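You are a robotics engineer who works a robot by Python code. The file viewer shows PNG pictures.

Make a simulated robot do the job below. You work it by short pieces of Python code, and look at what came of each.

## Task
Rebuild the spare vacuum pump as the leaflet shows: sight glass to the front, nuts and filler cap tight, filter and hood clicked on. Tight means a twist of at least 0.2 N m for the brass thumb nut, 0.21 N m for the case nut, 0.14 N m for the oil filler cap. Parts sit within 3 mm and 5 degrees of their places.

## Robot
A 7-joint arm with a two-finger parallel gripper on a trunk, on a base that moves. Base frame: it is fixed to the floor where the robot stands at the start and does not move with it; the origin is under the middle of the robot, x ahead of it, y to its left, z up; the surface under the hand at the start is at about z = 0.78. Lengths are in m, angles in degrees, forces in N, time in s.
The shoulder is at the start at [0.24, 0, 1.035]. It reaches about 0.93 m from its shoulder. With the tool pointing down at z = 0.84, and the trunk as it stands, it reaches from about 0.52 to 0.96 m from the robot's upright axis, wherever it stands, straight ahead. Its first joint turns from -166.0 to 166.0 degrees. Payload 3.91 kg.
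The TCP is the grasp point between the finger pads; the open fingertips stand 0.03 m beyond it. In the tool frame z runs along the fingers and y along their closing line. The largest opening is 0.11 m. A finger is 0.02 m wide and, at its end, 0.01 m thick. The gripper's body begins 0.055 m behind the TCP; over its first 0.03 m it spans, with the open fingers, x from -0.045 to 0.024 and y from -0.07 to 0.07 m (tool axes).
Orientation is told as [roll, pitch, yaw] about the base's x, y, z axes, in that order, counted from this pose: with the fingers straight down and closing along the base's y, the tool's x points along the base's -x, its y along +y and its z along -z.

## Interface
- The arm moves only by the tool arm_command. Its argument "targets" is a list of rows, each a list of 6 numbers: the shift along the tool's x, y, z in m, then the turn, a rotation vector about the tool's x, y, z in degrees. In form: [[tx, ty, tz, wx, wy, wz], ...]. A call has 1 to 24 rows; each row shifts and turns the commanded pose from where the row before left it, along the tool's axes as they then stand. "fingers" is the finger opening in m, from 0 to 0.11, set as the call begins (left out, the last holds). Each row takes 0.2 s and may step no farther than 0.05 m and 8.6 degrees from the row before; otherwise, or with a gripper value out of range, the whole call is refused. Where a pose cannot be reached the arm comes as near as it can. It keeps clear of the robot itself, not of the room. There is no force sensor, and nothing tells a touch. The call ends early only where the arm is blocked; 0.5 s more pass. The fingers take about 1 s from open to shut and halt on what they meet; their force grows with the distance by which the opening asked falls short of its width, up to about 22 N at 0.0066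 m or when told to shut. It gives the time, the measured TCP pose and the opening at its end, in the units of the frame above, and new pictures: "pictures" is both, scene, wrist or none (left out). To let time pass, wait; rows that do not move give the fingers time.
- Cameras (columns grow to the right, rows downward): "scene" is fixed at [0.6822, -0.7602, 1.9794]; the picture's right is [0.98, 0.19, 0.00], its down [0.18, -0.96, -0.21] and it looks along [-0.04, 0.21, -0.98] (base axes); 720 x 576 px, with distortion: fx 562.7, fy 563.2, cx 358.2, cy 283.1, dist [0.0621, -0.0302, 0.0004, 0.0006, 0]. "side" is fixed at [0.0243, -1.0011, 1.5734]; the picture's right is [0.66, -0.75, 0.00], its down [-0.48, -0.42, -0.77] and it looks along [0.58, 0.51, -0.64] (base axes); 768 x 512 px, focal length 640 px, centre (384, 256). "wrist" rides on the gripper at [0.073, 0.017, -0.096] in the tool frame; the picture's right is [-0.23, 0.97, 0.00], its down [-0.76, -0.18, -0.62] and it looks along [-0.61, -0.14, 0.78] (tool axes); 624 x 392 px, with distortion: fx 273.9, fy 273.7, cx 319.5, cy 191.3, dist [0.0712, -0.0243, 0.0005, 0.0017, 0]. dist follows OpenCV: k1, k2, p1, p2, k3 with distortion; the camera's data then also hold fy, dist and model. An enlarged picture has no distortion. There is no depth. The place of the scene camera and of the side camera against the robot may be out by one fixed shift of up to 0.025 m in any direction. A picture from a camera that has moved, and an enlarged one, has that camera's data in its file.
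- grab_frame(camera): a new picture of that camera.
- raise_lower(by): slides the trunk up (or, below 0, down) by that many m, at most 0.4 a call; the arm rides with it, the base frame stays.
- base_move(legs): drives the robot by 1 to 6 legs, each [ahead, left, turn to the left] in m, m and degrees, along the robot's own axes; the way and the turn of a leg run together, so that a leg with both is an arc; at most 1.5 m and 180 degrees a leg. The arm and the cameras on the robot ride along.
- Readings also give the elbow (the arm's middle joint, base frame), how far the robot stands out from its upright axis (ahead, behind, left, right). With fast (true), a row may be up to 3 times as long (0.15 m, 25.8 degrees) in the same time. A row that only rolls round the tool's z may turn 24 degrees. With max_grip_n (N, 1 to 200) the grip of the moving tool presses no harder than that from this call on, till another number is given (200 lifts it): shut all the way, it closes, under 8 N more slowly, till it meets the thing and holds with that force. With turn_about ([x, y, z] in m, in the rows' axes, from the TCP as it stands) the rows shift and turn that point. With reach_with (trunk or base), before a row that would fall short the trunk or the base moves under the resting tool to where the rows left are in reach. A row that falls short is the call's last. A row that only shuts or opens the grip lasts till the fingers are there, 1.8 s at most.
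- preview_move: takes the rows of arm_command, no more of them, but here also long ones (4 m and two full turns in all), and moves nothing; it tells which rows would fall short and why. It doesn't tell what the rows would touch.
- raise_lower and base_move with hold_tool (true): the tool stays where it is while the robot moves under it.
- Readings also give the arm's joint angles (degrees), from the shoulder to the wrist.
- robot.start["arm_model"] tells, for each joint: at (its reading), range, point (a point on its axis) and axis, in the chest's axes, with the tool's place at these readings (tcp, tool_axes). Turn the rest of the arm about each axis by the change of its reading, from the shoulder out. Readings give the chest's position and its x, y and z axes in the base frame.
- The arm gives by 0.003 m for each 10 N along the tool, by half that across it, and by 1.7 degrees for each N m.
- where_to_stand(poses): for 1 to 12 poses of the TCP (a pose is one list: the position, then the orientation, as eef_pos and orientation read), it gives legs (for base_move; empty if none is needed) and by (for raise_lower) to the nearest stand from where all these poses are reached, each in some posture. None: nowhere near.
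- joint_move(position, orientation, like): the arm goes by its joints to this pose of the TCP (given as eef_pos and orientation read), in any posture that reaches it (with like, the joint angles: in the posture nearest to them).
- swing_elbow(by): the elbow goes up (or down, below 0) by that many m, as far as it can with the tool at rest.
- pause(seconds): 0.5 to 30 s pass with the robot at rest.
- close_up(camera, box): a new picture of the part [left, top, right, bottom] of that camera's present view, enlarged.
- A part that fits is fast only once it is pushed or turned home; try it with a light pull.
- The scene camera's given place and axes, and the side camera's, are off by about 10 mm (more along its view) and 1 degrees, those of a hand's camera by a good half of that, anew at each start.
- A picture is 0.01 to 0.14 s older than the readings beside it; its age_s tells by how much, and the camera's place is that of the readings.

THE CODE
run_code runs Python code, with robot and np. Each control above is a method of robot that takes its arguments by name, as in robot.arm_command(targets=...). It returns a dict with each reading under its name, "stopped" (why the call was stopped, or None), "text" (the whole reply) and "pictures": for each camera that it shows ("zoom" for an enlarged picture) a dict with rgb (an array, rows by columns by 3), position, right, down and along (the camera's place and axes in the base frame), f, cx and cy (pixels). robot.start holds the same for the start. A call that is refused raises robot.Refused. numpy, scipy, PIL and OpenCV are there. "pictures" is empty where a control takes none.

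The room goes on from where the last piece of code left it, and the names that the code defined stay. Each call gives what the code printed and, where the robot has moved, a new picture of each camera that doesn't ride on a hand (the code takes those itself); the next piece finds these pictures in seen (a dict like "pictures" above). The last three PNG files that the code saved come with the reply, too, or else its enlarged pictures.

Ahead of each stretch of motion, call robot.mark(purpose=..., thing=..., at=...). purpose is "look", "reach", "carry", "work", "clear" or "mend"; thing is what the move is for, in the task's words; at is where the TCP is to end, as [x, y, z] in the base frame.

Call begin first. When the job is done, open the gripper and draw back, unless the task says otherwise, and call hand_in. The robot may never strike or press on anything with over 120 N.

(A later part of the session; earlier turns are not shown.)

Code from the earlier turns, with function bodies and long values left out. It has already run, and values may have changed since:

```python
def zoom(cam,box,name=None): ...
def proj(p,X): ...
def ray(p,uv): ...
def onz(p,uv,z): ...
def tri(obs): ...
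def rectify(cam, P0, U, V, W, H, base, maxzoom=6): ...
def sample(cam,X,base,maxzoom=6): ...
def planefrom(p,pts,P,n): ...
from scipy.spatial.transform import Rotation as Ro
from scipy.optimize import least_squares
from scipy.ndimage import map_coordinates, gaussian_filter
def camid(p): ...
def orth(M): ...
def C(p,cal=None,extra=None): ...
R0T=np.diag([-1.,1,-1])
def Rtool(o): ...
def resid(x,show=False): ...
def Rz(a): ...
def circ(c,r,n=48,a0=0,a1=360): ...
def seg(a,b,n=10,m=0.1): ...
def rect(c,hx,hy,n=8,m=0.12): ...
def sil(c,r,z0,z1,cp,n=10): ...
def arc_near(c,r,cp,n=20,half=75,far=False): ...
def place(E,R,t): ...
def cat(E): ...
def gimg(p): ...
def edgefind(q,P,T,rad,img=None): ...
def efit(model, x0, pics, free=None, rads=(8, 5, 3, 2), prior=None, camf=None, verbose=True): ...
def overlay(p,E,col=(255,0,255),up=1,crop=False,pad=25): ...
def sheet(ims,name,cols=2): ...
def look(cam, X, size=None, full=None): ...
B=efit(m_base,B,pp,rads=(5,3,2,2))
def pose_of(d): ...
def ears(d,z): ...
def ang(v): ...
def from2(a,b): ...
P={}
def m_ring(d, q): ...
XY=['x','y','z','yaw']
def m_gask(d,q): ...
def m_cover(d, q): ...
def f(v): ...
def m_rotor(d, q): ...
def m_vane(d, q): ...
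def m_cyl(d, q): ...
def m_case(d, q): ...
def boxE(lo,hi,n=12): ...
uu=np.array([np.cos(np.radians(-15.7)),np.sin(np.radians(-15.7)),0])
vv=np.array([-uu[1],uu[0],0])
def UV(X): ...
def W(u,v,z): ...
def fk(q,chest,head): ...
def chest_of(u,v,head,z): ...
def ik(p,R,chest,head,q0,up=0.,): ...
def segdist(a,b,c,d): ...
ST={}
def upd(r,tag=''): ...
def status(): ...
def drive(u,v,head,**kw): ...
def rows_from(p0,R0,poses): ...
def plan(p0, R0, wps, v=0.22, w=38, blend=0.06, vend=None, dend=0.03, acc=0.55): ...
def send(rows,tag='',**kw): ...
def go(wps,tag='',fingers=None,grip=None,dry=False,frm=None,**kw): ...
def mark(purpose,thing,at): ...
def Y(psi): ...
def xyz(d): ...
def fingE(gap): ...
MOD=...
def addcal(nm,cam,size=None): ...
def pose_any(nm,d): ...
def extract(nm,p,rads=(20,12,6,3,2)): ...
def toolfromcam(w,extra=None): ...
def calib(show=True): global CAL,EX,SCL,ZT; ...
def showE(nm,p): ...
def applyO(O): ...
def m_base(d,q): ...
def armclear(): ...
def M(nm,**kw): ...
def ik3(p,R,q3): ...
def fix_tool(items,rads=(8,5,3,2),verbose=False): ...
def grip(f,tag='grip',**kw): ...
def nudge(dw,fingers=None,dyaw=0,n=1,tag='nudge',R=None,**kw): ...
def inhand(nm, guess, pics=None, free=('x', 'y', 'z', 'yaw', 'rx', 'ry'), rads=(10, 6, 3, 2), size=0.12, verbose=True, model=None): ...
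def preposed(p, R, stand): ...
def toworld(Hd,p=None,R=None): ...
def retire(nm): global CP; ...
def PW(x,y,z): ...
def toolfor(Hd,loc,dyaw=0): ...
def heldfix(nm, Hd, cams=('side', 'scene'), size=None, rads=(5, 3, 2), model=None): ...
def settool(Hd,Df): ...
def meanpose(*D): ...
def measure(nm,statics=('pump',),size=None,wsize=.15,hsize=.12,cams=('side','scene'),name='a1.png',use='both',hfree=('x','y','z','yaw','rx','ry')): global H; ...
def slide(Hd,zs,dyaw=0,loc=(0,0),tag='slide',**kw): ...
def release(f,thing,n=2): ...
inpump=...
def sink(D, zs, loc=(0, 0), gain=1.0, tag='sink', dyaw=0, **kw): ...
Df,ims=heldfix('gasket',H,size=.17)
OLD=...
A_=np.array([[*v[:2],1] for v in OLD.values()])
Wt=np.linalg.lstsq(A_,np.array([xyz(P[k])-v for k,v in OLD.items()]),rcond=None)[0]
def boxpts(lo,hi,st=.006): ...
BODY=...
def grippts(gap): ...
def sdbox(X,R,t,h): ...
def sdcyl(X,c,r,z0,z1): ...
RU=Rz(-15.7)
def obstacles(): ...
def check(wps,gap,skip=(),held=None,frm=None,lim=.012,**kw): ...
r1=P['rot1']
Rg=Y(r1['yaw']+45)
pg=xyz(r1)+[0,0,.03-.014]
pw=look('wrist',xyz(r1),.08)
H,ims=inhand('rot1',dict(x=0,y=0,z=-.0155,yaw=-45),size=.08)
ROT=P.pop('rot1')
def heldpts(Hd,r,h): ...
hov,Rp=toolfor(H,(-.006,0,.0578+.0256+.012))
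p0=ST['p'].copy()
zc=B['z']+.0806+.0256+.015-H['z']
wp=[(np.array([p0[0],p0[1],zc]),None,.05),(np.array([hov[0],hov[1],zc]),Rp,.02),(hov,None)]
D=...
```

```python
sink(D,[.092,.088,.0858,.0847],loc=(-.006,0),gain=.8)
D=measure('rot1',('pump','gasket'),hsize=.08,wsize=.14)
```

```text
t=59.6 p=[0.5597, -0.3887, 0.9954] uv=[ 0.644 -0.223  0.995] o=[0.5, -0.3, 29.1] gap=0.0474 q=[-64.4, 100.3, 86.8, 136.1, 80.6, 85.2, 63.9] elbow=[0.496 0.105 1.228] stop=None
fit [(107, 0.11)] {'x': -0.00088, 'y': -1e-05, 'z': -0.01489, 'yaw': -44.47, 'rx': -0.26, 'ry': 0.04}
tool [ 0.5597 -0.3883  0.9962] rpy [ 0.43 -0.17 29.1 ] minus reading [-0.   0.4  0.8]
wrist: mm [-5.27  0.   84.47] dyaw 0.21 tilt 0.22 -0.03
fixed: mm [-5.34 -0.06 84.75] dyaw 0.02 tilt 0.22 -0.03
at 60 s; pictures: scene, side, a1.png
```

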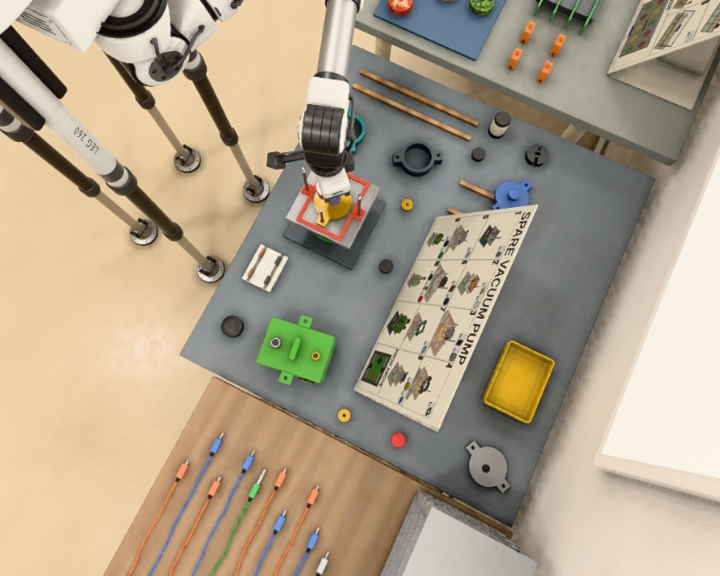

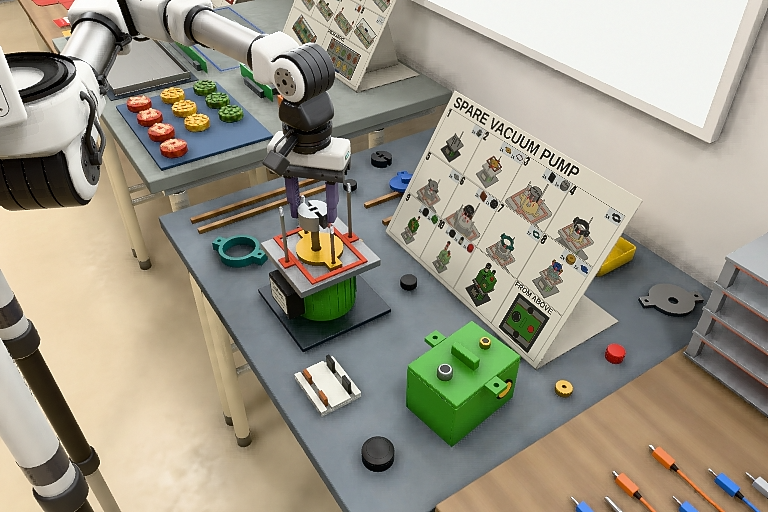

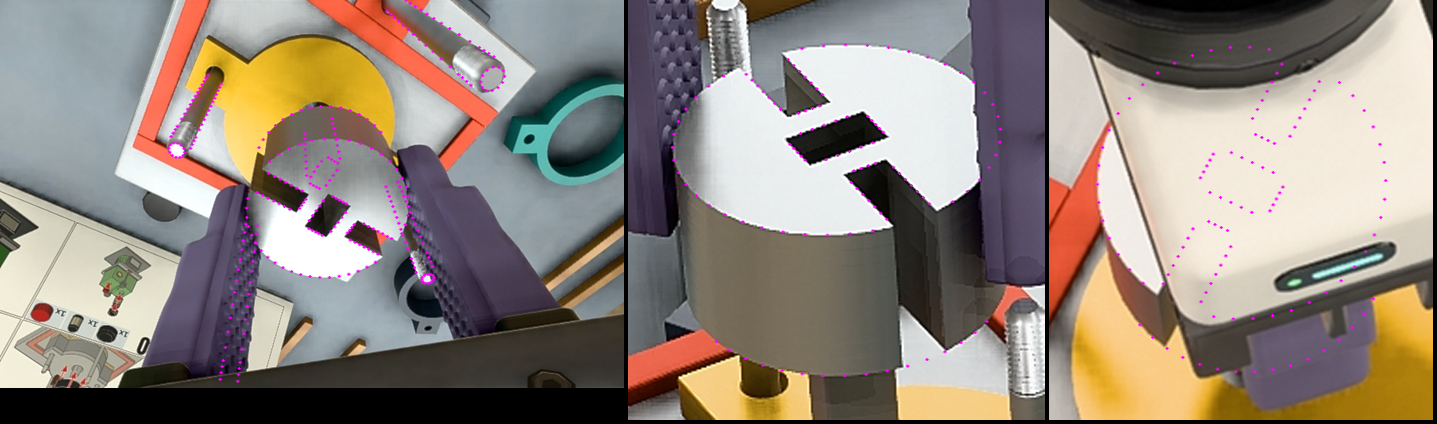

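```python
sink(D,[.0843,.0836,.0827,.0815,.080],loc=(-.006,0),gain=1.)
D=measure('rot1',('pump','gasket'),hsize=.08,wsize=.14)
```

```text
t=60.9 p=[0.5577, -0.3883, 0.9926] uv=[ 0.642 -0.223  0.993] o=[0.5, -0.3, 29.1] gap=0.0474 q=[-64.5, 100.1, 87.4, 136.3, 81.2, 84.9, 63.7] elbow=[0.497 0.105 1.227] stop=None
fit [(109, 0.11)] {'x': -0.00088, 'y': -3e-05, 'z': -0.0149, 'yaw': -44.48, 'rx': -0.23, 'ry': 0.06}
tool [ 0.5588 -0.3875  0.9924] rpy [ 0.41 -0.19 29.1 ] minus reading [ 1.1  0.8 -0.2]
wrist: mm [-6.34  0.43 80.62] dyaw 0.20 tilt 0.22 -0.03
fixed: mm [-6.42  0.4  80.83] dyaw 0.05 tilt 0.22 -0.03
at 61 s; pictures: scene, side, a1.png
```

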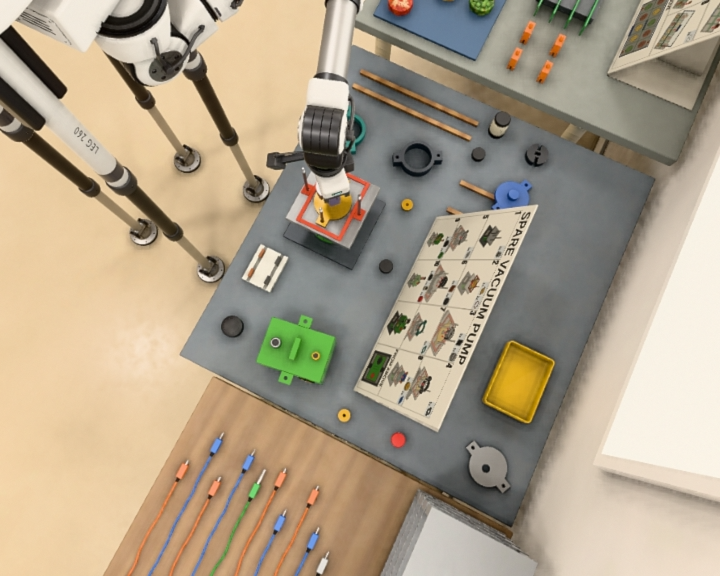

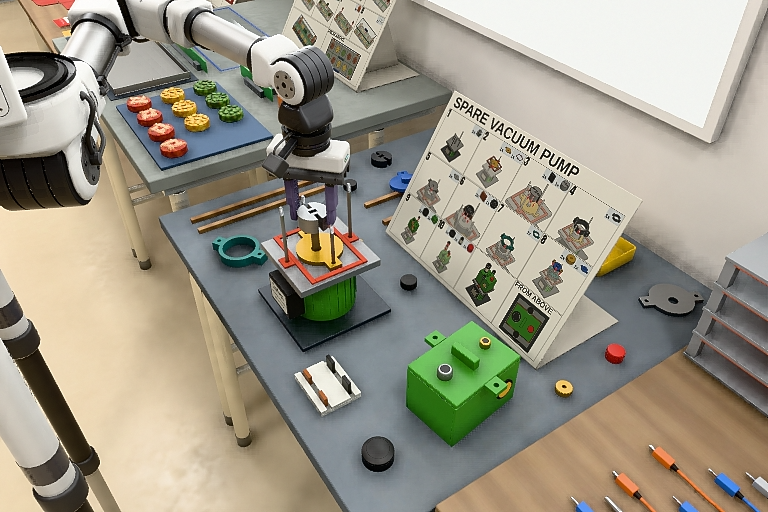

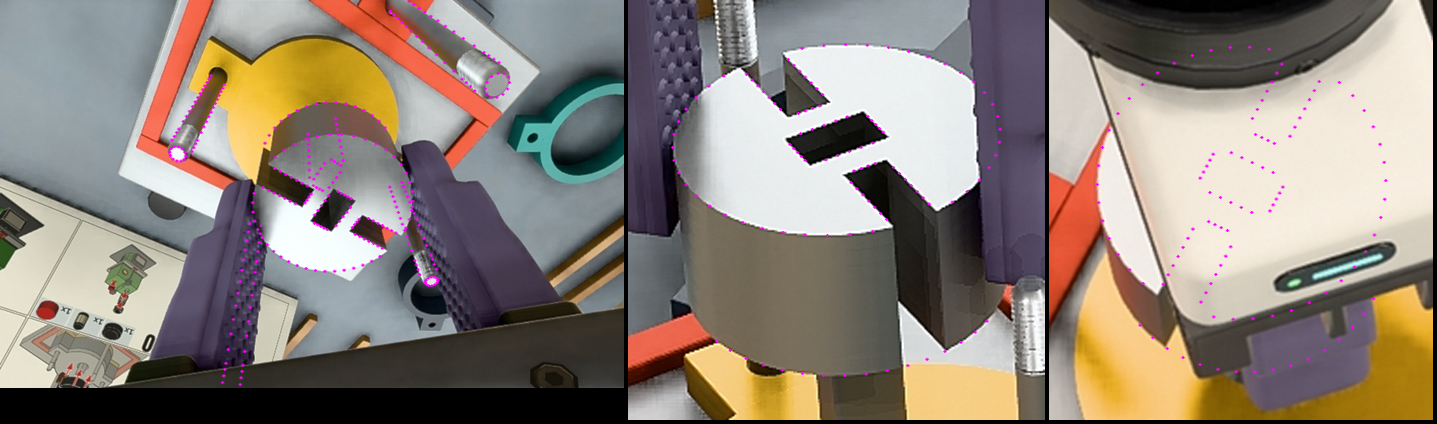

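```python
sink(D,[.077,.071,.064,.056,.048,.041,.0365,.034,.033],loc=(-.006,0),gain=.8)
H,ims=inhand('rot1',H,size=.08,rads=(5,3,2)); Df,i2=heldfix('rot1',H,('side',)); print(inpump(Df)); sheet(ims+i2,'a1.png')
```

```text
t=63.0 p=[0.5571, -0.3887, 0.9446] uv=[ 0.641 -0.223  0.945] o=[0.3, -0.3, 29.0] gap=0.0474 q=[-63.4, 97.3, 95.1, 136.6, 88.7, 81.6, 62.6] elbow=[0.504 0.106 1.204] stop=None
fit [(96, 0.16)] {'x': -0.00091, 'y': -2e-05, 'z': -0.01486, 'yaw': -44.47, 'rx': -0.24, 'ry': 0.06}
mm [-5.66  1.04 32.43] dyaw 0.18 tilt 0.17 -0.18
at 63 s; pictures: scene, side, a1.png
```

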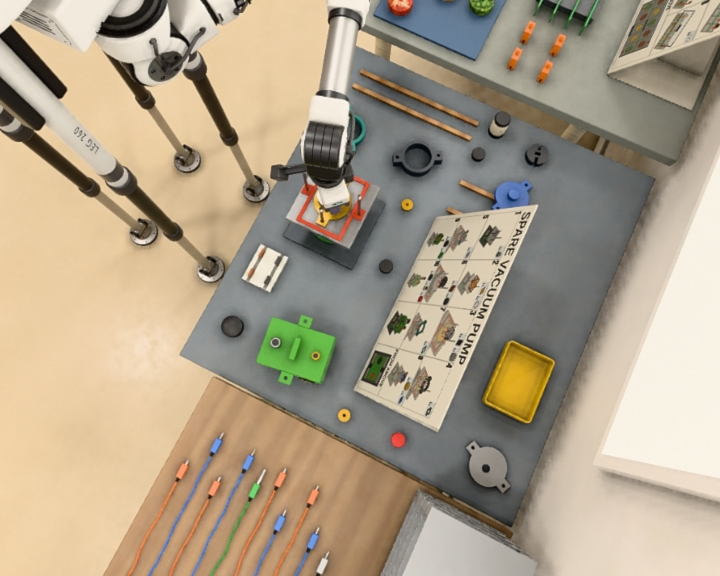

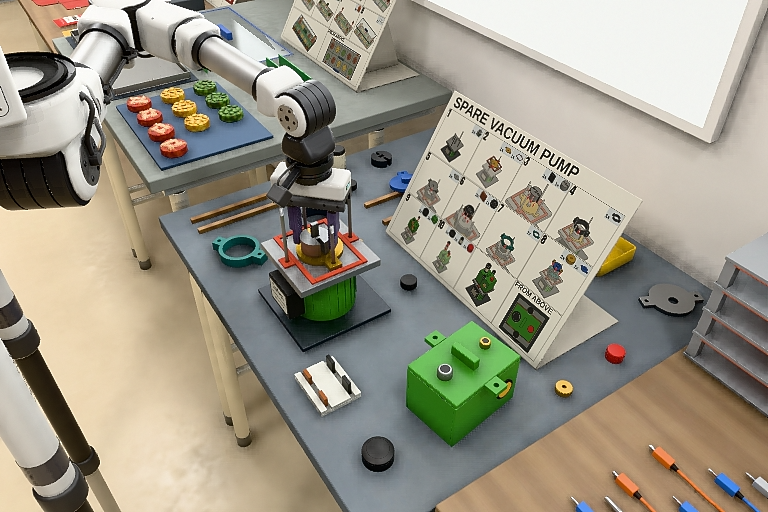

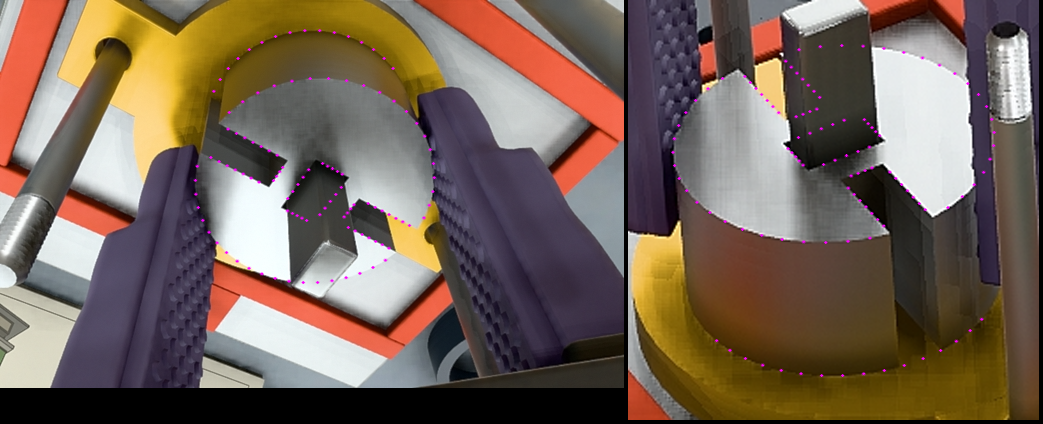

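```python
P['rot1']={**Df,'x':PW(-.006,0,0)[0],'y':PW(-.006,0,0)[1],'z':B['z']+.0336,'rx':0,'ry':0}; B['z0']=.008
for nm in ('vk1','vk2','vb1','vb2'):
    d=P[nm]; d.update(a=.0028,b=.0093,yaw=-15.6); pp=[look(k,xyz(d)) for k in ('scene','side')]
    P[nm]=efit(m_vane,d,pp,free=XY+['h'],rads=(4,3,2))
def approach(nm,pg,Rg,zsafe,thing,gap,above=.05,blend=.025,chk=True,keepgap=None,skip=()):
    p0=ST['p'].copy(); top=np.array([pg[0],pg[1],max(pg[2]+above+.02,zsafe-.03)])
    wp=[(np.array([p0[0],p0[1],zsafe]),ST['R'],blend),(top,Rg),(pg+[0,0,above],None)]
    g=ST['finger_gap']; a=check(wp,g,skip=skip); b=check([(pg,Rg)],gap,frm=(pg+[0,0,above],Rg),skip=skip)
    if chk and min(a,b)<2: raise RuntimeError('path')
    mark('reach',thing,pg); return go(wp,'to '+nm,**({} if keepgap is None else dict(fingers=keepgap)))
release(.060,'grey rotor')
V=P['vk1']; Rg=Y(V['yaw']+90); pg=xyz(V)+[0,0,.03-.0052]
approach('vk1',pg,Rg,1.055,'black vane',.022,above=.04)
pw=[look('wrist',xyz(P[k]),.06) for k in ('vk1','vk2')]; fix_tool([(M('vk1'),pw[0]),(M('vk2'),pw[1])],verbose=True)
sheet([overlay(C(p,extra=ST['ex']),M(k)) for p,k in zip(pw,('vk1','vk2'))],'a1.png')
```

```text
fit [(44, 0.42), (44, 0.13)] {'x': 0.46314, 'y': -0.50876, 'z': 0.80959, 'yaw': -16.22, 'h': 0.02483}
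fit [(44, 0.53), (44, 0.11)] {'x': 0.45026, 'y': -0.55498, 'z': 0.80955, 'yaw': -16.38, 'h': 0.0248}
fit [(43, 0.35), (43, 0.16)] {'x': 0.42462, 'y': -0.49804, 'z': 0.80167, 'yaw': -15.73, 'h': 0.01694}
fit [(44, 0.47), (44, 0.17)] {'x': 0.41183, 'y': -0.54413, 'z': 0.80148, 'yaw': -15.97, 'h': 0.01696}
t=63.8 p=[0.5579, -0.3882, 0.9443] uv=[ 0.642 -0.223  0.944] o=[0.3, -0.2, 29.0] gap=0.06 q=[-63.4, 97.2, 95.2, 136.6, 88.9, 81.5, 62.6] elbow=[0.503 0.106 1.202] stop=None
near: {'studF': (10.4, 0.0), 'rot1': (5.6, 0.0)}
near: {'vk1': (8.0, 0.8)}
13 rows
t=66.9 p=[0.4637, -0.5068, 0.8726] uv=[ 0.584 -0.362  0.873] o=[0.0, 0.2, 73.6] gap=0.06 q=[-33.7, 98.9, 110.1, 137.2, 98.9, 69.6, -12.7] elbow=[ 0.627 -0.029  1.206] stop=None
fit [(29, 0.45), (18, 0.52)] {'cx': 0.00146, 'cy': 0.00149, 'cz': -0.00701, 'rz_': 0.02}
tool [ 0.4656 -0.5047  0.866 ] rpy [ 0.    0.22 73.61] minus reading [ 1.9  2.1 -6.6]
at 67 s; pictures: scene, side, a1.png
```

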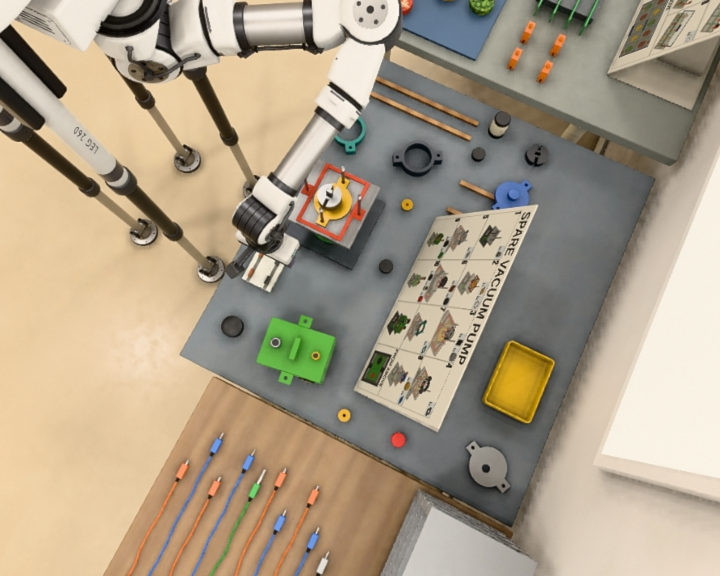

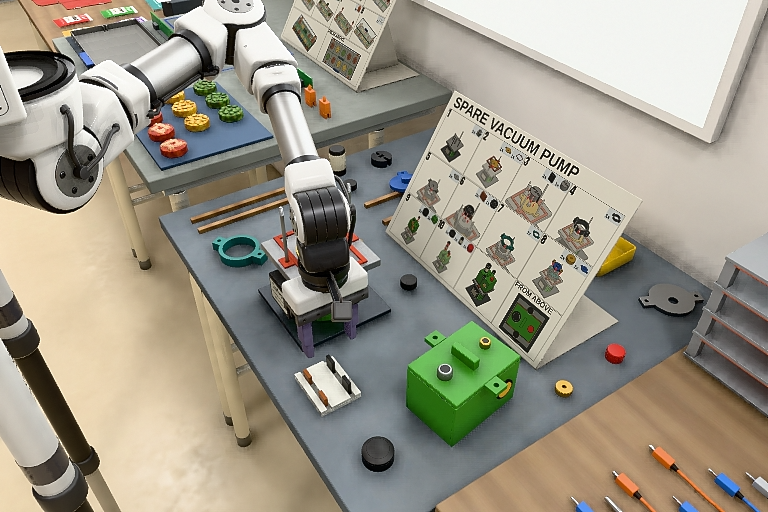

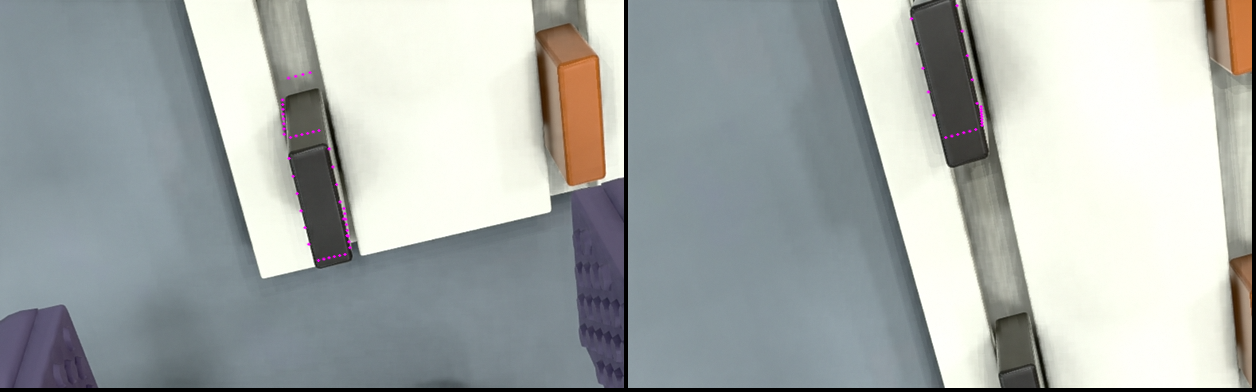

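```python
def efit(model,x0,pics,free=None,rads=(8,5,3,2),prior=None,camf=None,verbose=True,mm=None):
    d=dict(x0); free=list(free or d); imgs=[gimg(p) for p in pics]; camf=camf or (lambda p,d:C(p))
    scl=np.array([1. if k.startswith(('yaw','ang','rx','ry','rz')) else 1e-3 for k in free])
    for it,rad in enumerate(mm or rads):
        Mm=[]; cs_=[]
        for p,im_ in zip(pics,imgs):
            q=camf(p,d); X,T=cat(model(d,q)); r_=rad
            if mm: r_=max(2,rad*1e-3*q['f']/np.median(np.linalg.norm(X-q['position'],axis=1)))
            Mm.append(edgefind(q,X,T,r_,im_)); cs_.append(max(.5,r_/5))
        def rs(v,raw=False):
            e=dict(d); e.update(zip(free,v*scl)); r=[]
            for p,(m,nr,w),c in zip(pics,Mm,cs_):
                q=camf(p,e); X,T=cat(model(e,q)); a=((proj(q,X)-m)*nr).sum(1); r.append(a if raw else w*np.sign(a)*np.sqrt(np.log1p((a/c)**2))*.6)
            if prior: r.append(np.array([(e[k]-x0[k])/s for k,s in prior.items()]))
            r.append(np.array([(e[k]-d[k])/s*1e-3 for k,s in zip(free,scl)]))
            return np.concatenate(r)
        so=least_squares(rs,np.array([d[k] for k in free])/scl); d.update(zip(free,map(float,so.x*scl)))
    if verbose:
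        r=rs(so.x,True); i=0; info=[]
        for m,nr,w in Mm:
            rr=r[i:i+len(w)][w>.5]; i+=len(w); info.append((int((np.abs(rr)<1).sum()),len(w),round(float(np.median(np.abs(rr))),2) if len(rr) else None))
        print('fit',info,{k:round(d[k],2 if s==1 else 5) for k,s in zip(free,scl)})
    return d
def rawtool():
    pc,Rc=toolfromcam(ST['w']); return (pc+np.array(ST['eef_pos']))/2,Ro.from_matrix(np.array([Rc,Rtool(ST['orientation'])])).mean().as_matrix()
def fix_tool(items,rads=None,verbose=False,mm=(2.2,1.4,.8,.45,.3)):
    pics=[p for m,p in items]; mods={id(p['rgb']):m for m,p in items}
    pm,Rm=rawtool(); pc,Rc=toolfromcam(ST['w']); r0=np.degrees(Ro.from_matrix(Rm@Rc.T).as_rotvec()); t0=pm-pc
    ex=lambda d:np.r_[d['cx'],d['cy'],d['cz'],np.radians([d['rx_'],d['ry_'],d['rz_']])]
    d=efit(lambda d,q:mods[id(q['rgb'])](q),dict(cx=t0[0],cy=t0[1],cz=t0[2],rx_=r0[0],ry_=r0[1],rz_=r0[2]),pics,free=['cx','cy','cz','rz_'],mm=mm,prior=dict(cx=.0007,cy=.0007,cz=.0007,rz_=.08),camf=lambda p,d:C(p,extra=ex(d)),verbose=verbose)
    ST['p'],ST['R']=toolfromcam(ST['w'],ex(d)); ST['ex']=ex(d); print('tool',ST['p'],'rpy',Ro.from_matrix(ST['R']@R0T).as_euler('xyz',degrees=True).round(2),'minus reading',((ST['p']-pm)*1000).round(1))
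_upd=upd
def upd(r,tag=''):
    _upd(r,tag); ST['p'],ST['R']=rawtool(); return r
pw=[look('wrist',xyz(P[k]),.07) for k in ('vk1','vb1')]; fix_tool([(M('vk1'),pw[0]),(M('vb1'),pw[1])],verbose=True)
sheet([overlay(C(p,extra=ST['ex']),M(k)) for p,k in zip(pw,('vk1','vb1'))],'a1.png')
```

```text
fit [(22, 44, 0.59), (15, 44, 0.37)] {'cx': 0.0005, 'cy': -0.00038, 'cz': -0.00048, 'rz_': -0.02}
tool [ 0.4647 -0.5066  0.8725] rpy [ 0.    0.22 73.57] minus reading [ 0.8 -0.1 -0.3]
at 67 s; pictures: a1.png
```

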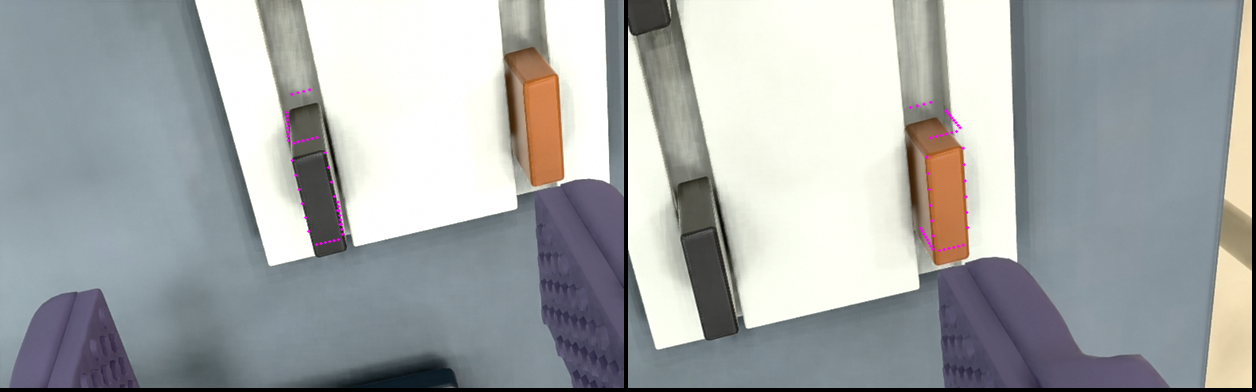

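```python
pm,Rm=rawtool(); print(pm,ST['eef_pos'],toolfromcam(ST['w'])[0], ST['w']['age_s'])
w2=robot.grab_frame(camera='wrist')['pictures']['wrist']; print(w2['position']-ST['w']['position'],w2['age_s'])
ps=look('side',pm-[0,0,.045]); pc_=look('scene',xyz(P['vk1']))
E=lambda q:M('vk1')(q)+M('vb1')(q)+M('vk2')(q)+M('vb2')(q)+place(fingE(.06),Rm,pm)
pw1=look('wrist',pm-[0,0,.05],.16)
sheet([overlay(ps,E),overlay(pw1,E)],'a1.png')
```

```text
[ 0.4639 -0.5065  0.8728] [0.4637, -0.5068, 0.8726] [ 0.4642 -0.5062  0.873 ] 0.081
[0. 0. 0.] 0.081
at 67 s; pictures: a1.png
```

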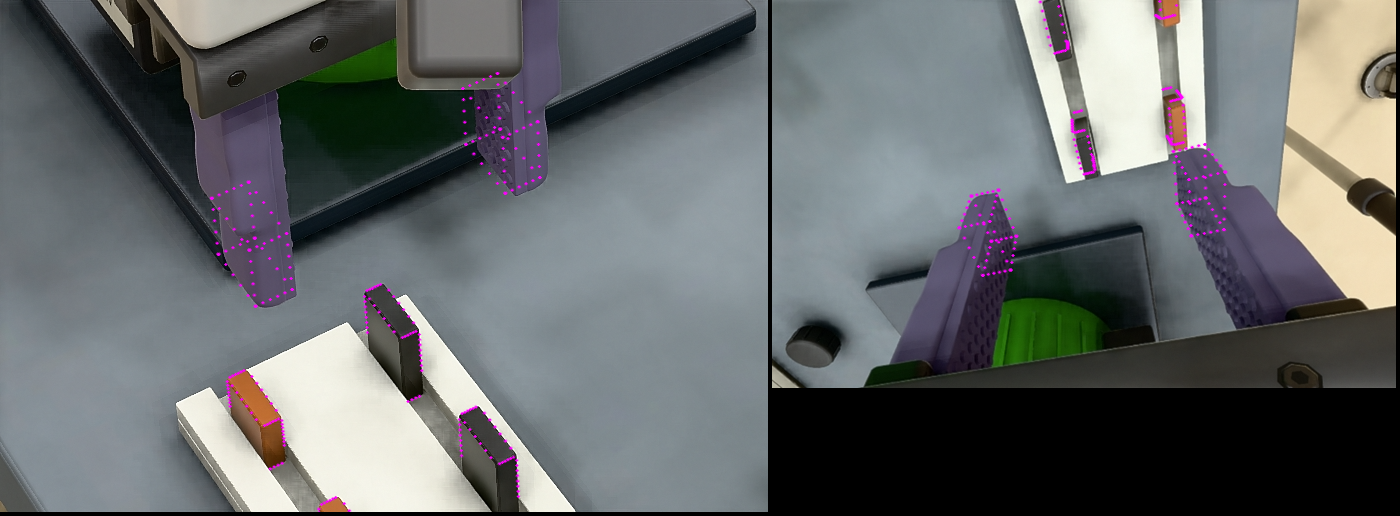

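```python
def edgescore(q,X,T,img,sig=1.5):
    uv=proj(q,X); t=proj(q,X+T*1e-4)-uv; t/=np.linalg.norm(t,axis=1,keepdims=True)+1e-12; gx,gy=img
    H_,W_=gx.shape[:2]; ok=(uv[:,0]>2)&(uv[:,0]<W_-2)&(uv[:,1]>2)&(uv[:,1]<H_-2); i=np.clip(uv[:,1].astype(int),0,H_-1); j=np.clip(uv[:,0].astype(int),0,W_-1)
    return (ok*np.sqrt(np.minimum(np.linalg.norm(-t[:,1:]*gx[i,j]+t[:,:1]*gy[i,j],axis=1),20))).sum()
def grads(p,s=2.): 
    g=gimg(p); return gaussian_filter(g,(s,s,0),order=(0,1,0)),gaussian_filter(g,(s,s,0),order=(1,0,0))
def coarse(sets,span=.005,st=.0005):
    # sets: [(camera, X, T)] -> xy shift of the model that best fits the pictures
    G=[grads(q) for q,X,T in sets]; g=np.arange(-span,span+1e-9,st); best=(-1,None)
    for a in g:
        for b in g:
            s=sum(edgescore(q,X+[a,b,0],T,im_) for (q,X,T),im_ in zip(sets,G))
            if s>best[0]: best=(s,np.array([a,b,0]))
    return best[1]
def fix_tool(items,rads=None,verbose=False,mm=(1.4,.8,.45,.3)):
    pics=[p for m,p in items]; mods={id(p['rgb']):m for m,p in items}
    pm,Rm=rawtool(); pc,Rc=toolfromcam(ST['w']); r0=np.degrees(Ro.from_matrix(Rm@Rc.T).as_rotvec()); t0=pm-pc
    sets=[]
    for m,p in items: q=C(p,extra=np.r_[t0,np.radians(r0)]); sets.append((q,*cat(m(q))))
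    t0=t0-coarse(sets)
    ex=lambda d:np.r_[d['cx'],d['cy'],d['cz'],np.radians([d['rx_'],d['ry_'],d['rz_']])]
    d=efit(lambda d,q:mods[id(q['rgb'])](q),dict(cx=t0[0],cy=t0[1],cz=t0[2],rx_=r0[0],ry_=r0[1],rz_=r0[2]),pics,free=['cx','cy','cz','rz_'],mm=mm,prior=dict(cx=.002,cy=.002,cz=.001,rz_=.15),camf=lambda p,d:C(p,extra=ex(d)),verbose=verbose)
    ST['p'],ST['R']=toolfromcam(ST['w'],ex(d)); ST['ex']=ex(d); print('tool',ST['p'],'rpy',Ro.from_matrix(ST['R']@R0T).as_euler('xyz',degrees=True).round(2),'minus reading',((ST['p']-pm)*1000).round(1))
fix_tool([(M('vk1'),pw[0]),(M('vb1'),pw[1])],verbose=True); ims=[overlay(C(pw[0],extra=ST['ex']),M('vk1'))]
go([(pg,Rg)],'at vk1',fingers=.02,vend=.03,dend=.01)
pw=[look('wrist',xyz(P[k]),.07) for k in ('vk1','vk2')]; fix_tool([(M('vk1'),pw[0]),(M('vk2'),pw[1])],verbose=True); print((ST['p']-pg)*1000)
sheet(ims+[overlay(C(pw[0],extra=ST['ex']),M('vk1'))],'a1.png')
```

```text
fit [(37, 44, 0.35), (35, 44, 0.25)] {'cx': -0.00012, 'cy': -0.00316, 'cz': 0.00016, 'rz_': -0.01}
tool [ 0.4641 -0.5093  0.8732] rpy [ 0.    0.22 73.58] minus reading [ 0.1 -2.8  0.4]
4 rows
t=68.1 p=[0.4647, -0.5076, 0.8345] uv=[ 0.585 -0.363  0.834] o=[0.3, -0.1, 73.9] gap=0.0202 q=[-31.9, 95.6, 115.6, 134.9, 104.3, 68.2, -14.1] elbow=[ 0.636 -0.036  1.184] stop=None
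fit [(38, 44, 0.3), (29, 44, 0.66)] {'cx': -3e-05, 'cy': -0.00227, 'cz': -0.0006, 'rz_': -0.03}
tool [ 0.4642 -0.5085  0.8353] rpy [ 0.26 -0.07 74.07] minus reading [-0.3 -1.6  0.1]
[1.0848 0.2277 0.9257]
at 68 s; pictures: scene, side, a1.png
```

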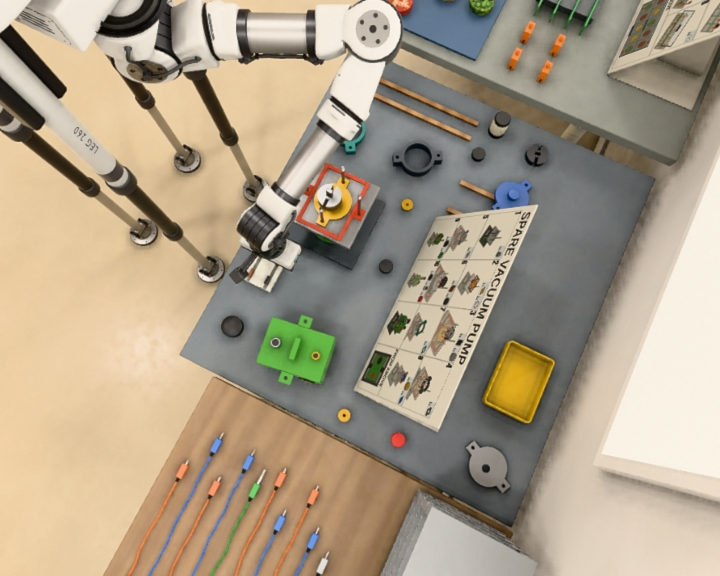

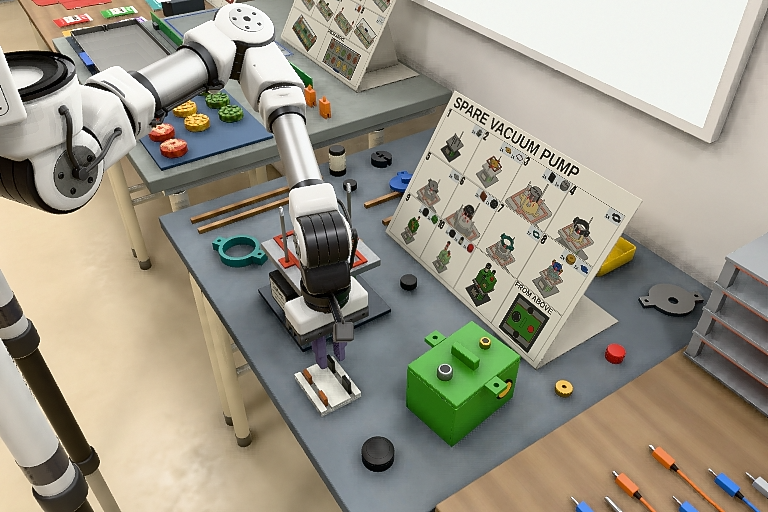

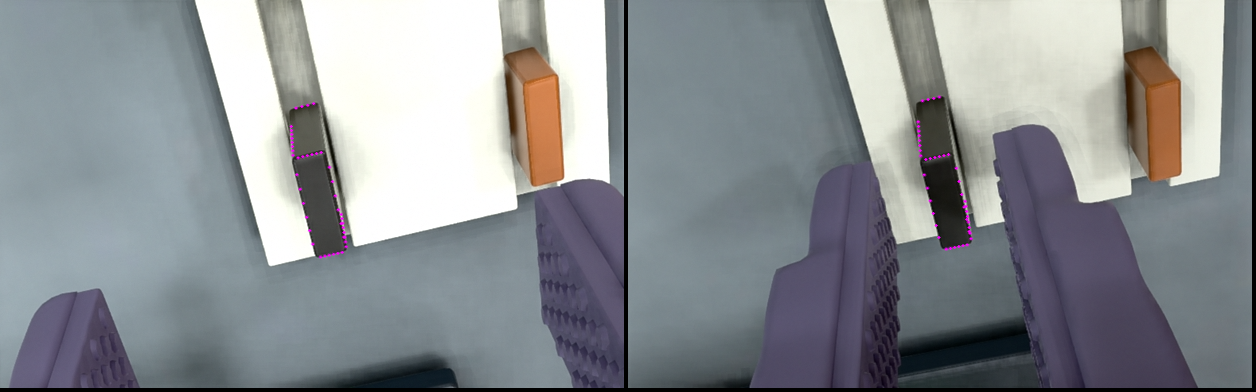

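```python
nudge((pg-ST['p'])*.9); grip(0.0)
def m_vane_h(d,q):  # held vane: only what hangs below the fingertips and its end faces
    R,t=pose_of(d); cp=R.T@(q['position']-t); a,b,h=d['a'],d['b'],d['h']; sx,sy=np.sign(cp[:2]); E=[]
    if q['id']=='wrist':
        E+=[seg([-a,sy*b,0],[a,sy*b,0],5,.2),seg([-a,sy*b,-h],[a,sy*b,-h],6,.15)]
        for k in (1,-1): E.append(seg([k*a,sy*b,-.007],[k*a,sy*b,-h],10,.08))
        E.append(seg([sx*a,-b,-h],[sx*a,b,-h],8))
    else:
        for k in ((sx,-sy),(-sx,sy)): E.append(seg([k[0]*a,k[1]*b,-.008],[k[0]*a,k[1]*b,-h],10,.08))
        E+=[seg([-a,sy*b,-h],[a,sy*b,-h],5,.15),seg([sx*a,-b,-h],[sx*a,b,-h],10),seg([-a,sy*b,0],[a,sy*b,0],3,.25)]
    return place(E,R,t)
MOD['vk1']=m_vane_h
Rp=Y(B['yaw']+90); H=dict(P['vk1'],x=0,y=0,z=-.0248,yaw=-90,rx=0,ry=0)
hov,Rp=toolfor(H,(-.006,.0188,.0336+.025+.012)); p0=ST['p'].copy(); zc=B['z']+.0806+.025+.012-H['z']
def boxheld(Hd,a,b,h):
    R,t=pose_of(Hd); return (boxpts([-a,-b,-h],[a,b,0],.003)@R.T+t)@R0T
wp=[(np.array([p0[0],p0[1],zc]),None,.05),(np.array([hov[0],hov[1],zc]),Rp,.015),(hov,None)]
if check(wp,.006,skip=('vk1',),held=boxheld(H,.003,.0095,.025))>4:
    mark('carry','black vane',toolfor(H,(-.006,.0188,.039))[0])
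    pp=[look(k,xyz(P['rot1'])) for k in ('scene','side')]; P['rot1']=efit(m_rotor,P['rot1'],pp,free=XY,rads=(4,3,2)); print('rotor',inpump(P['rot1']))
    go(wp,'carry vk1',vend=.05,dend=.01)
    D=measure('vk1',('pump','gasket','rot1'),hsize=.05,wsize=.14,cams=('side',),hfree=('x','z','ry','y'))
```

```text
t=68.7 p=[0.4629, -0.5076, 0.834] uv=[ 0.583 -0.363  0.834] o=[0.3, -0.1, 73.9] gap=0.0202 q=[-31.7, 95.5, 115.8, 135.0, 104.5, 68.2, -14.5] elbow=[ 0.635 -0.038  1.182] stop=None
t=69.7 p=[0.4629, -0.5076, 0.8339] uv=[ 0.583 -0.363  0.834] o=[0.3, -0.1, 73.9] gap=0.0047 q=[-31.7, 95.5, 115.8, 134.9, 104.5, 68.2, -14.4] elbow=[ 0.635 -0.038  1.182] stop=None
near: {'shaft': (9.1, 0.98), 'held-shaft': (5.8, 0.95)}
fit [(97, 112, 0.11), (10, 112, 0.8)] {'x': 0.55785, 'y': -0.389, 'z': 0.93137, 'yaw': -15.53}
rotor mm [-6.19 -0.68 34.49] dyaw 0.05 tilt 0.00 0.00
12 rows
t=72.5 p=[0.5604, -0.37, 0.9922] uv=[ 0.64  -0.205  0.992] o=[-0.3, 0.0, 74.5] gap=0.0047 q=[-68.0, 101.4, 88.0, 137.1, 81.1, 82.9, 21.1] elbow=[0.476 0.115 1.237] stop=None
fit [(26, 39, 0.63)] {'x': -0.00122, 'z': -0.02227, 'ry': -0.3, 'y': -6e-05}
tool [ 0.5614 -0.3711  0.9937] rpy [-0.36  0.08 74.62] minus reading [ 0.4 -0.8  0.9]
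wrist: mm [-7.39 16.26 74.55] dyaw 0.20 tilt 0.11 -0.40
fixed: mm [-18.25  -5.65  91.52] dyaw -0.44 tilt 0.11 -0.40
at 72 s; pictures: scene, side, a1.png
```

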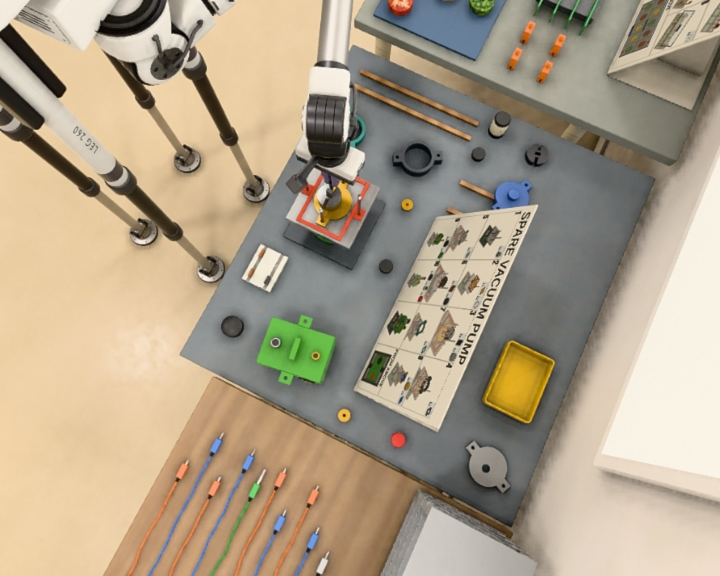

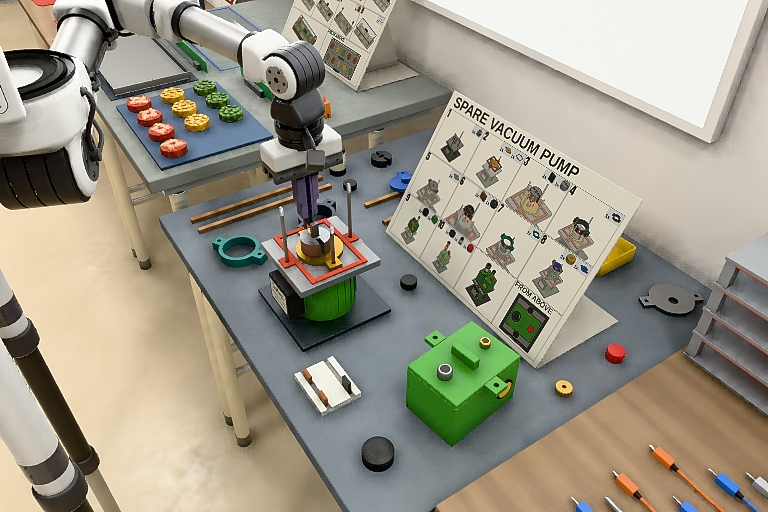

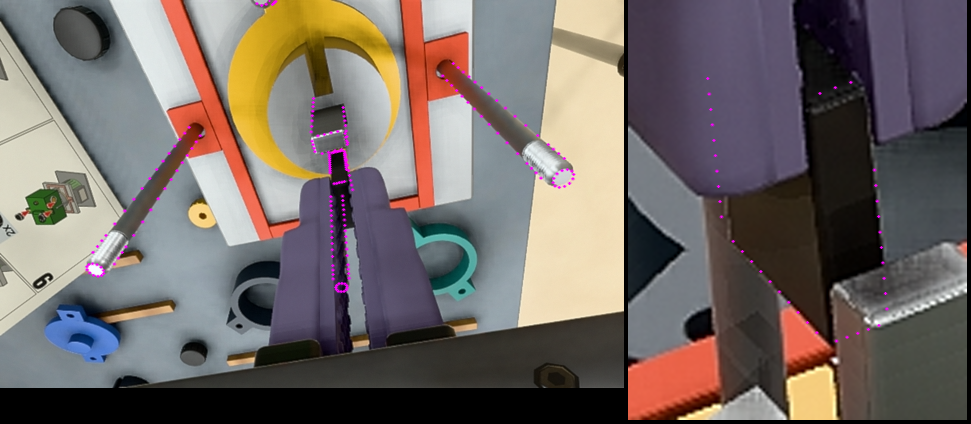

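```python
def measure2(nm,statics=('pump',),hprior=None,wsize=.14,hsize=.08,size=None,cams=('side',),name='a1.png',mm=(1.4,.8,.45,.3),hmodel=None,showstatic=False,ref=None):
    global H
    hprior=hprior or dict(x=.001,z=.001,ry=1.5); mod=hmodel or MOD[nm]
    its=[(M(s),look('wrist',xyz(P[s])+([0,0,.06] if s=='pump' else 0),wsize if s in('pump','gasket','case') else .09)) for s in statics]
    fix_tool(its); e0=ST['ex']; Dw=toworld(H)
    hp=[look('wrist',xyz(Dw)-[0,0,Dw.get('h',0)/2],hsize)]+[look(c,xyz(Dw)-[0,0,Dw.get('h',0)/2],size) for c in cams]; mods={id(p['rgb']):m for m,p in its}
    ex=lambda d:np.r_[d['cx'],d['cy'],d['cz'],e0[3],e0[4],np.radians(d['rz_'])]
    def held(d): return toworld({**H,**{k:d[k] for k in hprior}},*toolfromcam(ST['w'],ex(d)))
    def model(d,q):
        m=mods.get(id(q['rgb'])); return m(q) if m else mod(held(d),q)
    camf=lambda p,d:(C(p),C(p,extra=ex(d)))[p['id']=='wrist']
    d=efit(model,dict(cx=e0[0],cy=e0[1],cz=e0[2],rz_=np.degrees(e0[5]),**{k:H[k] for k in hprior}),[p for m,p in its]+hp,mm=mm,camf=camf,prior=dict(cx=.001,cy=.001,cz=.001,rz_=.15,**hprior))
    ST['ex']=ex(d); ST['p'],ST['R']=toolfromcam(ST['w'],ex(d)); D=held(d); H={**H,**{k:d[k] for k in hprior}}; print('held:',inpump(D))
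    sheet([overlay(camf(p,d),lambda q:mod(D,q),crop=420,pad=45) for p in hp]+([overlay(camf(its[-1][1],d),its[-1][0])] if showstatic else []),name,3); return D
def refit(nm,cams=('side','wrist'),free=('x','y','yaw'),size=None,mm=(1.2,.7,.4,.3),name=None):
    pp=[look(c,xyz(P[nm]),size if c!='wrist' else (size or .09)) for c in cams]; camf=lambda p,d:(C(p),C(p,extra=ST['ex']))[p['id']=='wrist']
    P[nm]=efit(MOD[nm],P[nm],pp,free=list(free),mm=mm,camf=camf); print(nm,inpump(P[nm]))
    if name: sheet([overlay(camf(p,0),M(nm),crop=420) for p in pp],name,3)
H=dict(P['vk1'],x=0,y=0,z=-.0248,yaw=-90,rx=0,ry=0); P['rot1'].update(z=B['z']+.0336,x=PW(-.006,0,0)[0],y=PW(-.006,0,0)[1])
D=measure2('vk1',('pump','gasket'),hsize=.05)
refit('rot1',name='a2.png')
```

```text
tool [ 0.5614 -0.371   0.9937] rpy [-0.36  0.08 74.6 ] minus reading [ 0.4 -0.8  0.9]
fit [(129, 208, 0.43), (106, 170, 0.2), (16, 39, 0.86), (24, 38, 0.29)] {'cx': -2e-05, 'cy': -0.00069, 'cz': 0.00015, 'rz_': 0.1, 'x': -0.00039, 'z': -0.02422, 'ry': -0.16}
held: mm [-7.47 17.14 72.57] dyaw 0.18 tilt -0.02 -0.37
fit [(85, 112, 0.31), (85, 112, 0.35)] {'x': 0.55783, 'y': -0.38869, 'yaw': -15.24}
rot1 mm [-6.29 -0.4  33.6 ] dyaw 0.34 tilt 0.00 0.00
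at 72 s; pictures: a1.png, a2.png
```

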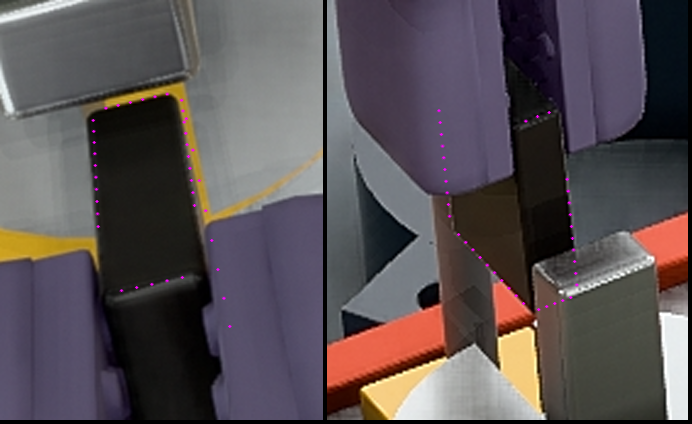

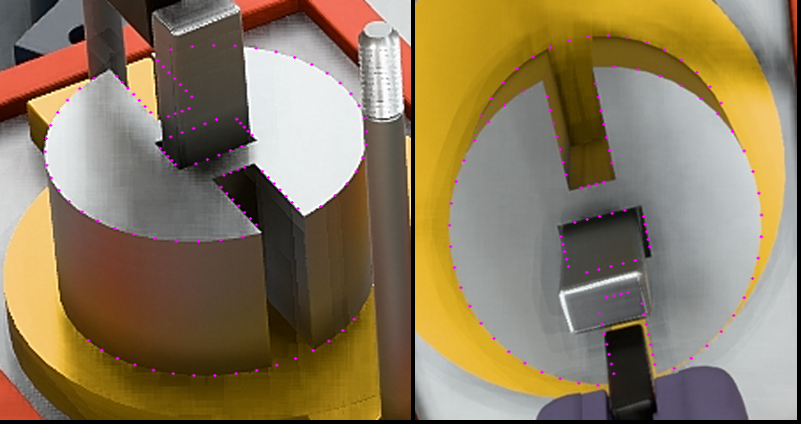

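```python
HV=dict(x=.001,y=.0005,z=.001,ry=1.,rx=.5)
D=measure2('vk1',('pump','gasket'),hsize=.05,hprior=HV)
def slotloc(rot,s,r=.0190):
    d=P[rot]; X=xyz(d)+Rz(d['yaw'])@np.array([0,s*r,0]); l=Rz(-B['yaw'])@(X-xyz(B)); return (l[0],l[1])
loc=slotloc('rot1',1); print(loc)
sink(D,[.068,.0635,.061,.0598],loc=loc,gain=.85)
D=measure2('vk1',('pump','gasket','rot1'),hsize=.05,hprior=HV)
```

```text
tool [ 0.5614 -0.371   0.9937] rpy [-0.36  0.08 74.6 ] minus reading [ 0.4 -0.7  0.9]
fit [(128, 208, 0.45), (106, 170, 0.19), (25, 39, 0.59), (25, 38, 0.29)] {'cx': -3e-05, 'cy': -0.00068, 'cz': 0.00016, 'rz_': 0.09, 'x': -0.00014, 'y': -0.00011, 'z': -0.02465, 'ry': 0.04, 'rx': -0.43}
held: mm [-7.37 17.4  72.14] dyaw 0.18 tilt -0.33 -0.73
(np.float64(-0.006399431213026432), np.float64(0.018602415482815306))
t=73.6 p=[0.5623, -0.369, 0.9794] uv=[ 0.641 -0.203  0.979] o=[-0.3, 0.0, 74.5] gap=0.0047 q=[-67.9, 100.6, 90.2, 137.1, 83.2, 82.1, 21.2] elbow=[0.476 0.117 1.231] stop=None
tool [ 0.5632 -0.3699  0.9811] rpy [-0.32 -0.   74.62] minus reading [ 0.6 -0.8  1.2]
fit [(119, 208, 0.51), (86, 170, 0.36), (84, 112, 0.25), (14, 39, 0.38), (15, 38, 0.15)] {'cx': 0.00049, 'cy': -0.00081, 'cz': 0.00072, 'rz_': 0.17, 'x': -7e-05, 'y': -7e-05, 'z': -0.02496, 'ry': 0.35, 'rx': -0.52}
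held: mm [-5.94 19.1  59.29] dyaw 0.21 tilt -0.56 -0.72
at 74 s; pictures: scene, side, a1.png
```

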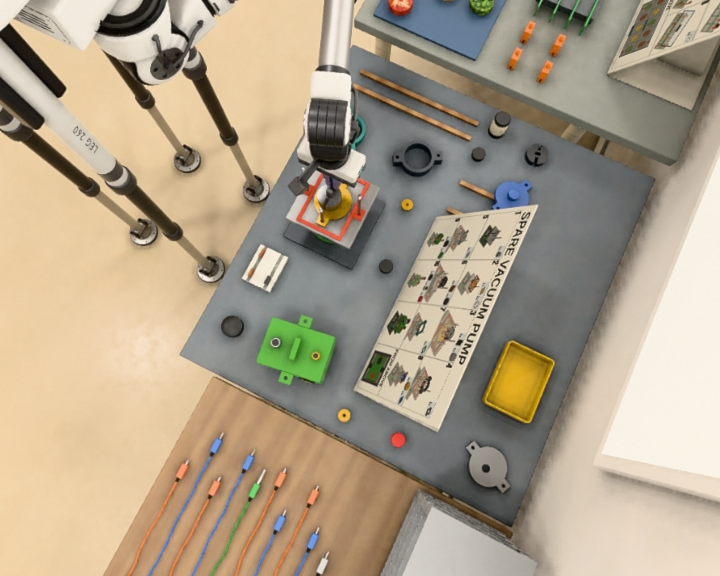

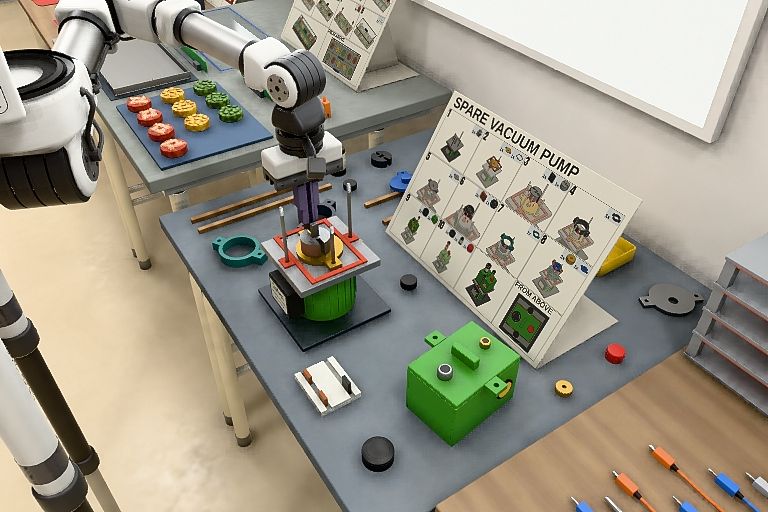

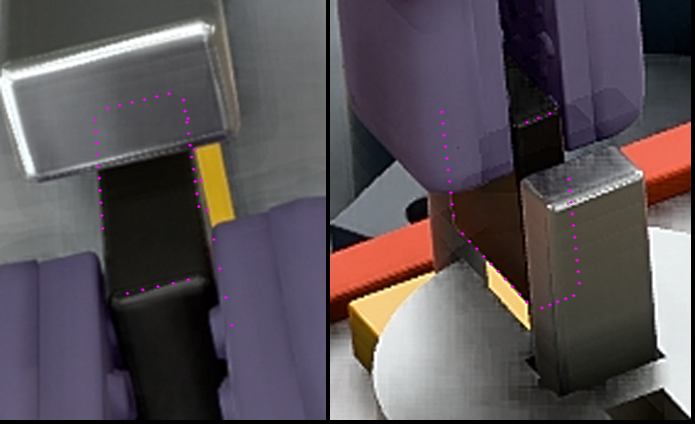

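```python
def bot(D,h=None):
    R,t=pose_of(D); b=t+R@[0,0,-(h or D['h'])]; return {**D,'x':b[0],'y':b[1]}
print(inpump(bot(D)))
sink(bot(D),[.0592,.0587,.0578,.0567,.0553],loc=loc,gain=.85)
D=measure2('vk1',('pump','gasket','rot1'),hsize=.05,hprior=HV); print(inpump(bot(D)))
```

```text
mm [-5.58 18.95 59.29] dyaw 0.21 tilt -0.56 -0.72
t=74.9 p=[0.5611, -0.3704, 0.977] uv=[ 0.64  -0.205  0.977] o=[-0.3, 0.0, 74.5] gap=0.0047 q=[-67.8, 100.4, 90.8, 137.2, 83.8, 81.8, 20.9] elbow=[0.48  0.117 1.228] stop=None
tool [ 0.5625 -0.3701  0.9772] rpy [-0.37  0.05 74.62] minus reading [ 0.9 -0.2  0.3]
fit [(123, 208, 0.56), (96, 170, 0.28), (80, 112, 0.21), (16, 39, 0.17), (11, 38, 0.4)] {'cx': 0.00054, 'cy': -0.00098, 'cz': 0.00027, 'rz_': 0.09, 'x': -0.00092, 'y': 0.00015, 'z': -0.02355, 'ry': 1.98, 'rx': -0.75}
held: mm [-6.76 17.87 56.8 ] dyaw 0.22 tilt -2.26 -0.54
mm [-6.27 16.99 56.8 ] dyaw 0.22 tilt -2.26 -0.54
at 75 s; pictures: scene, side, a1.png
```

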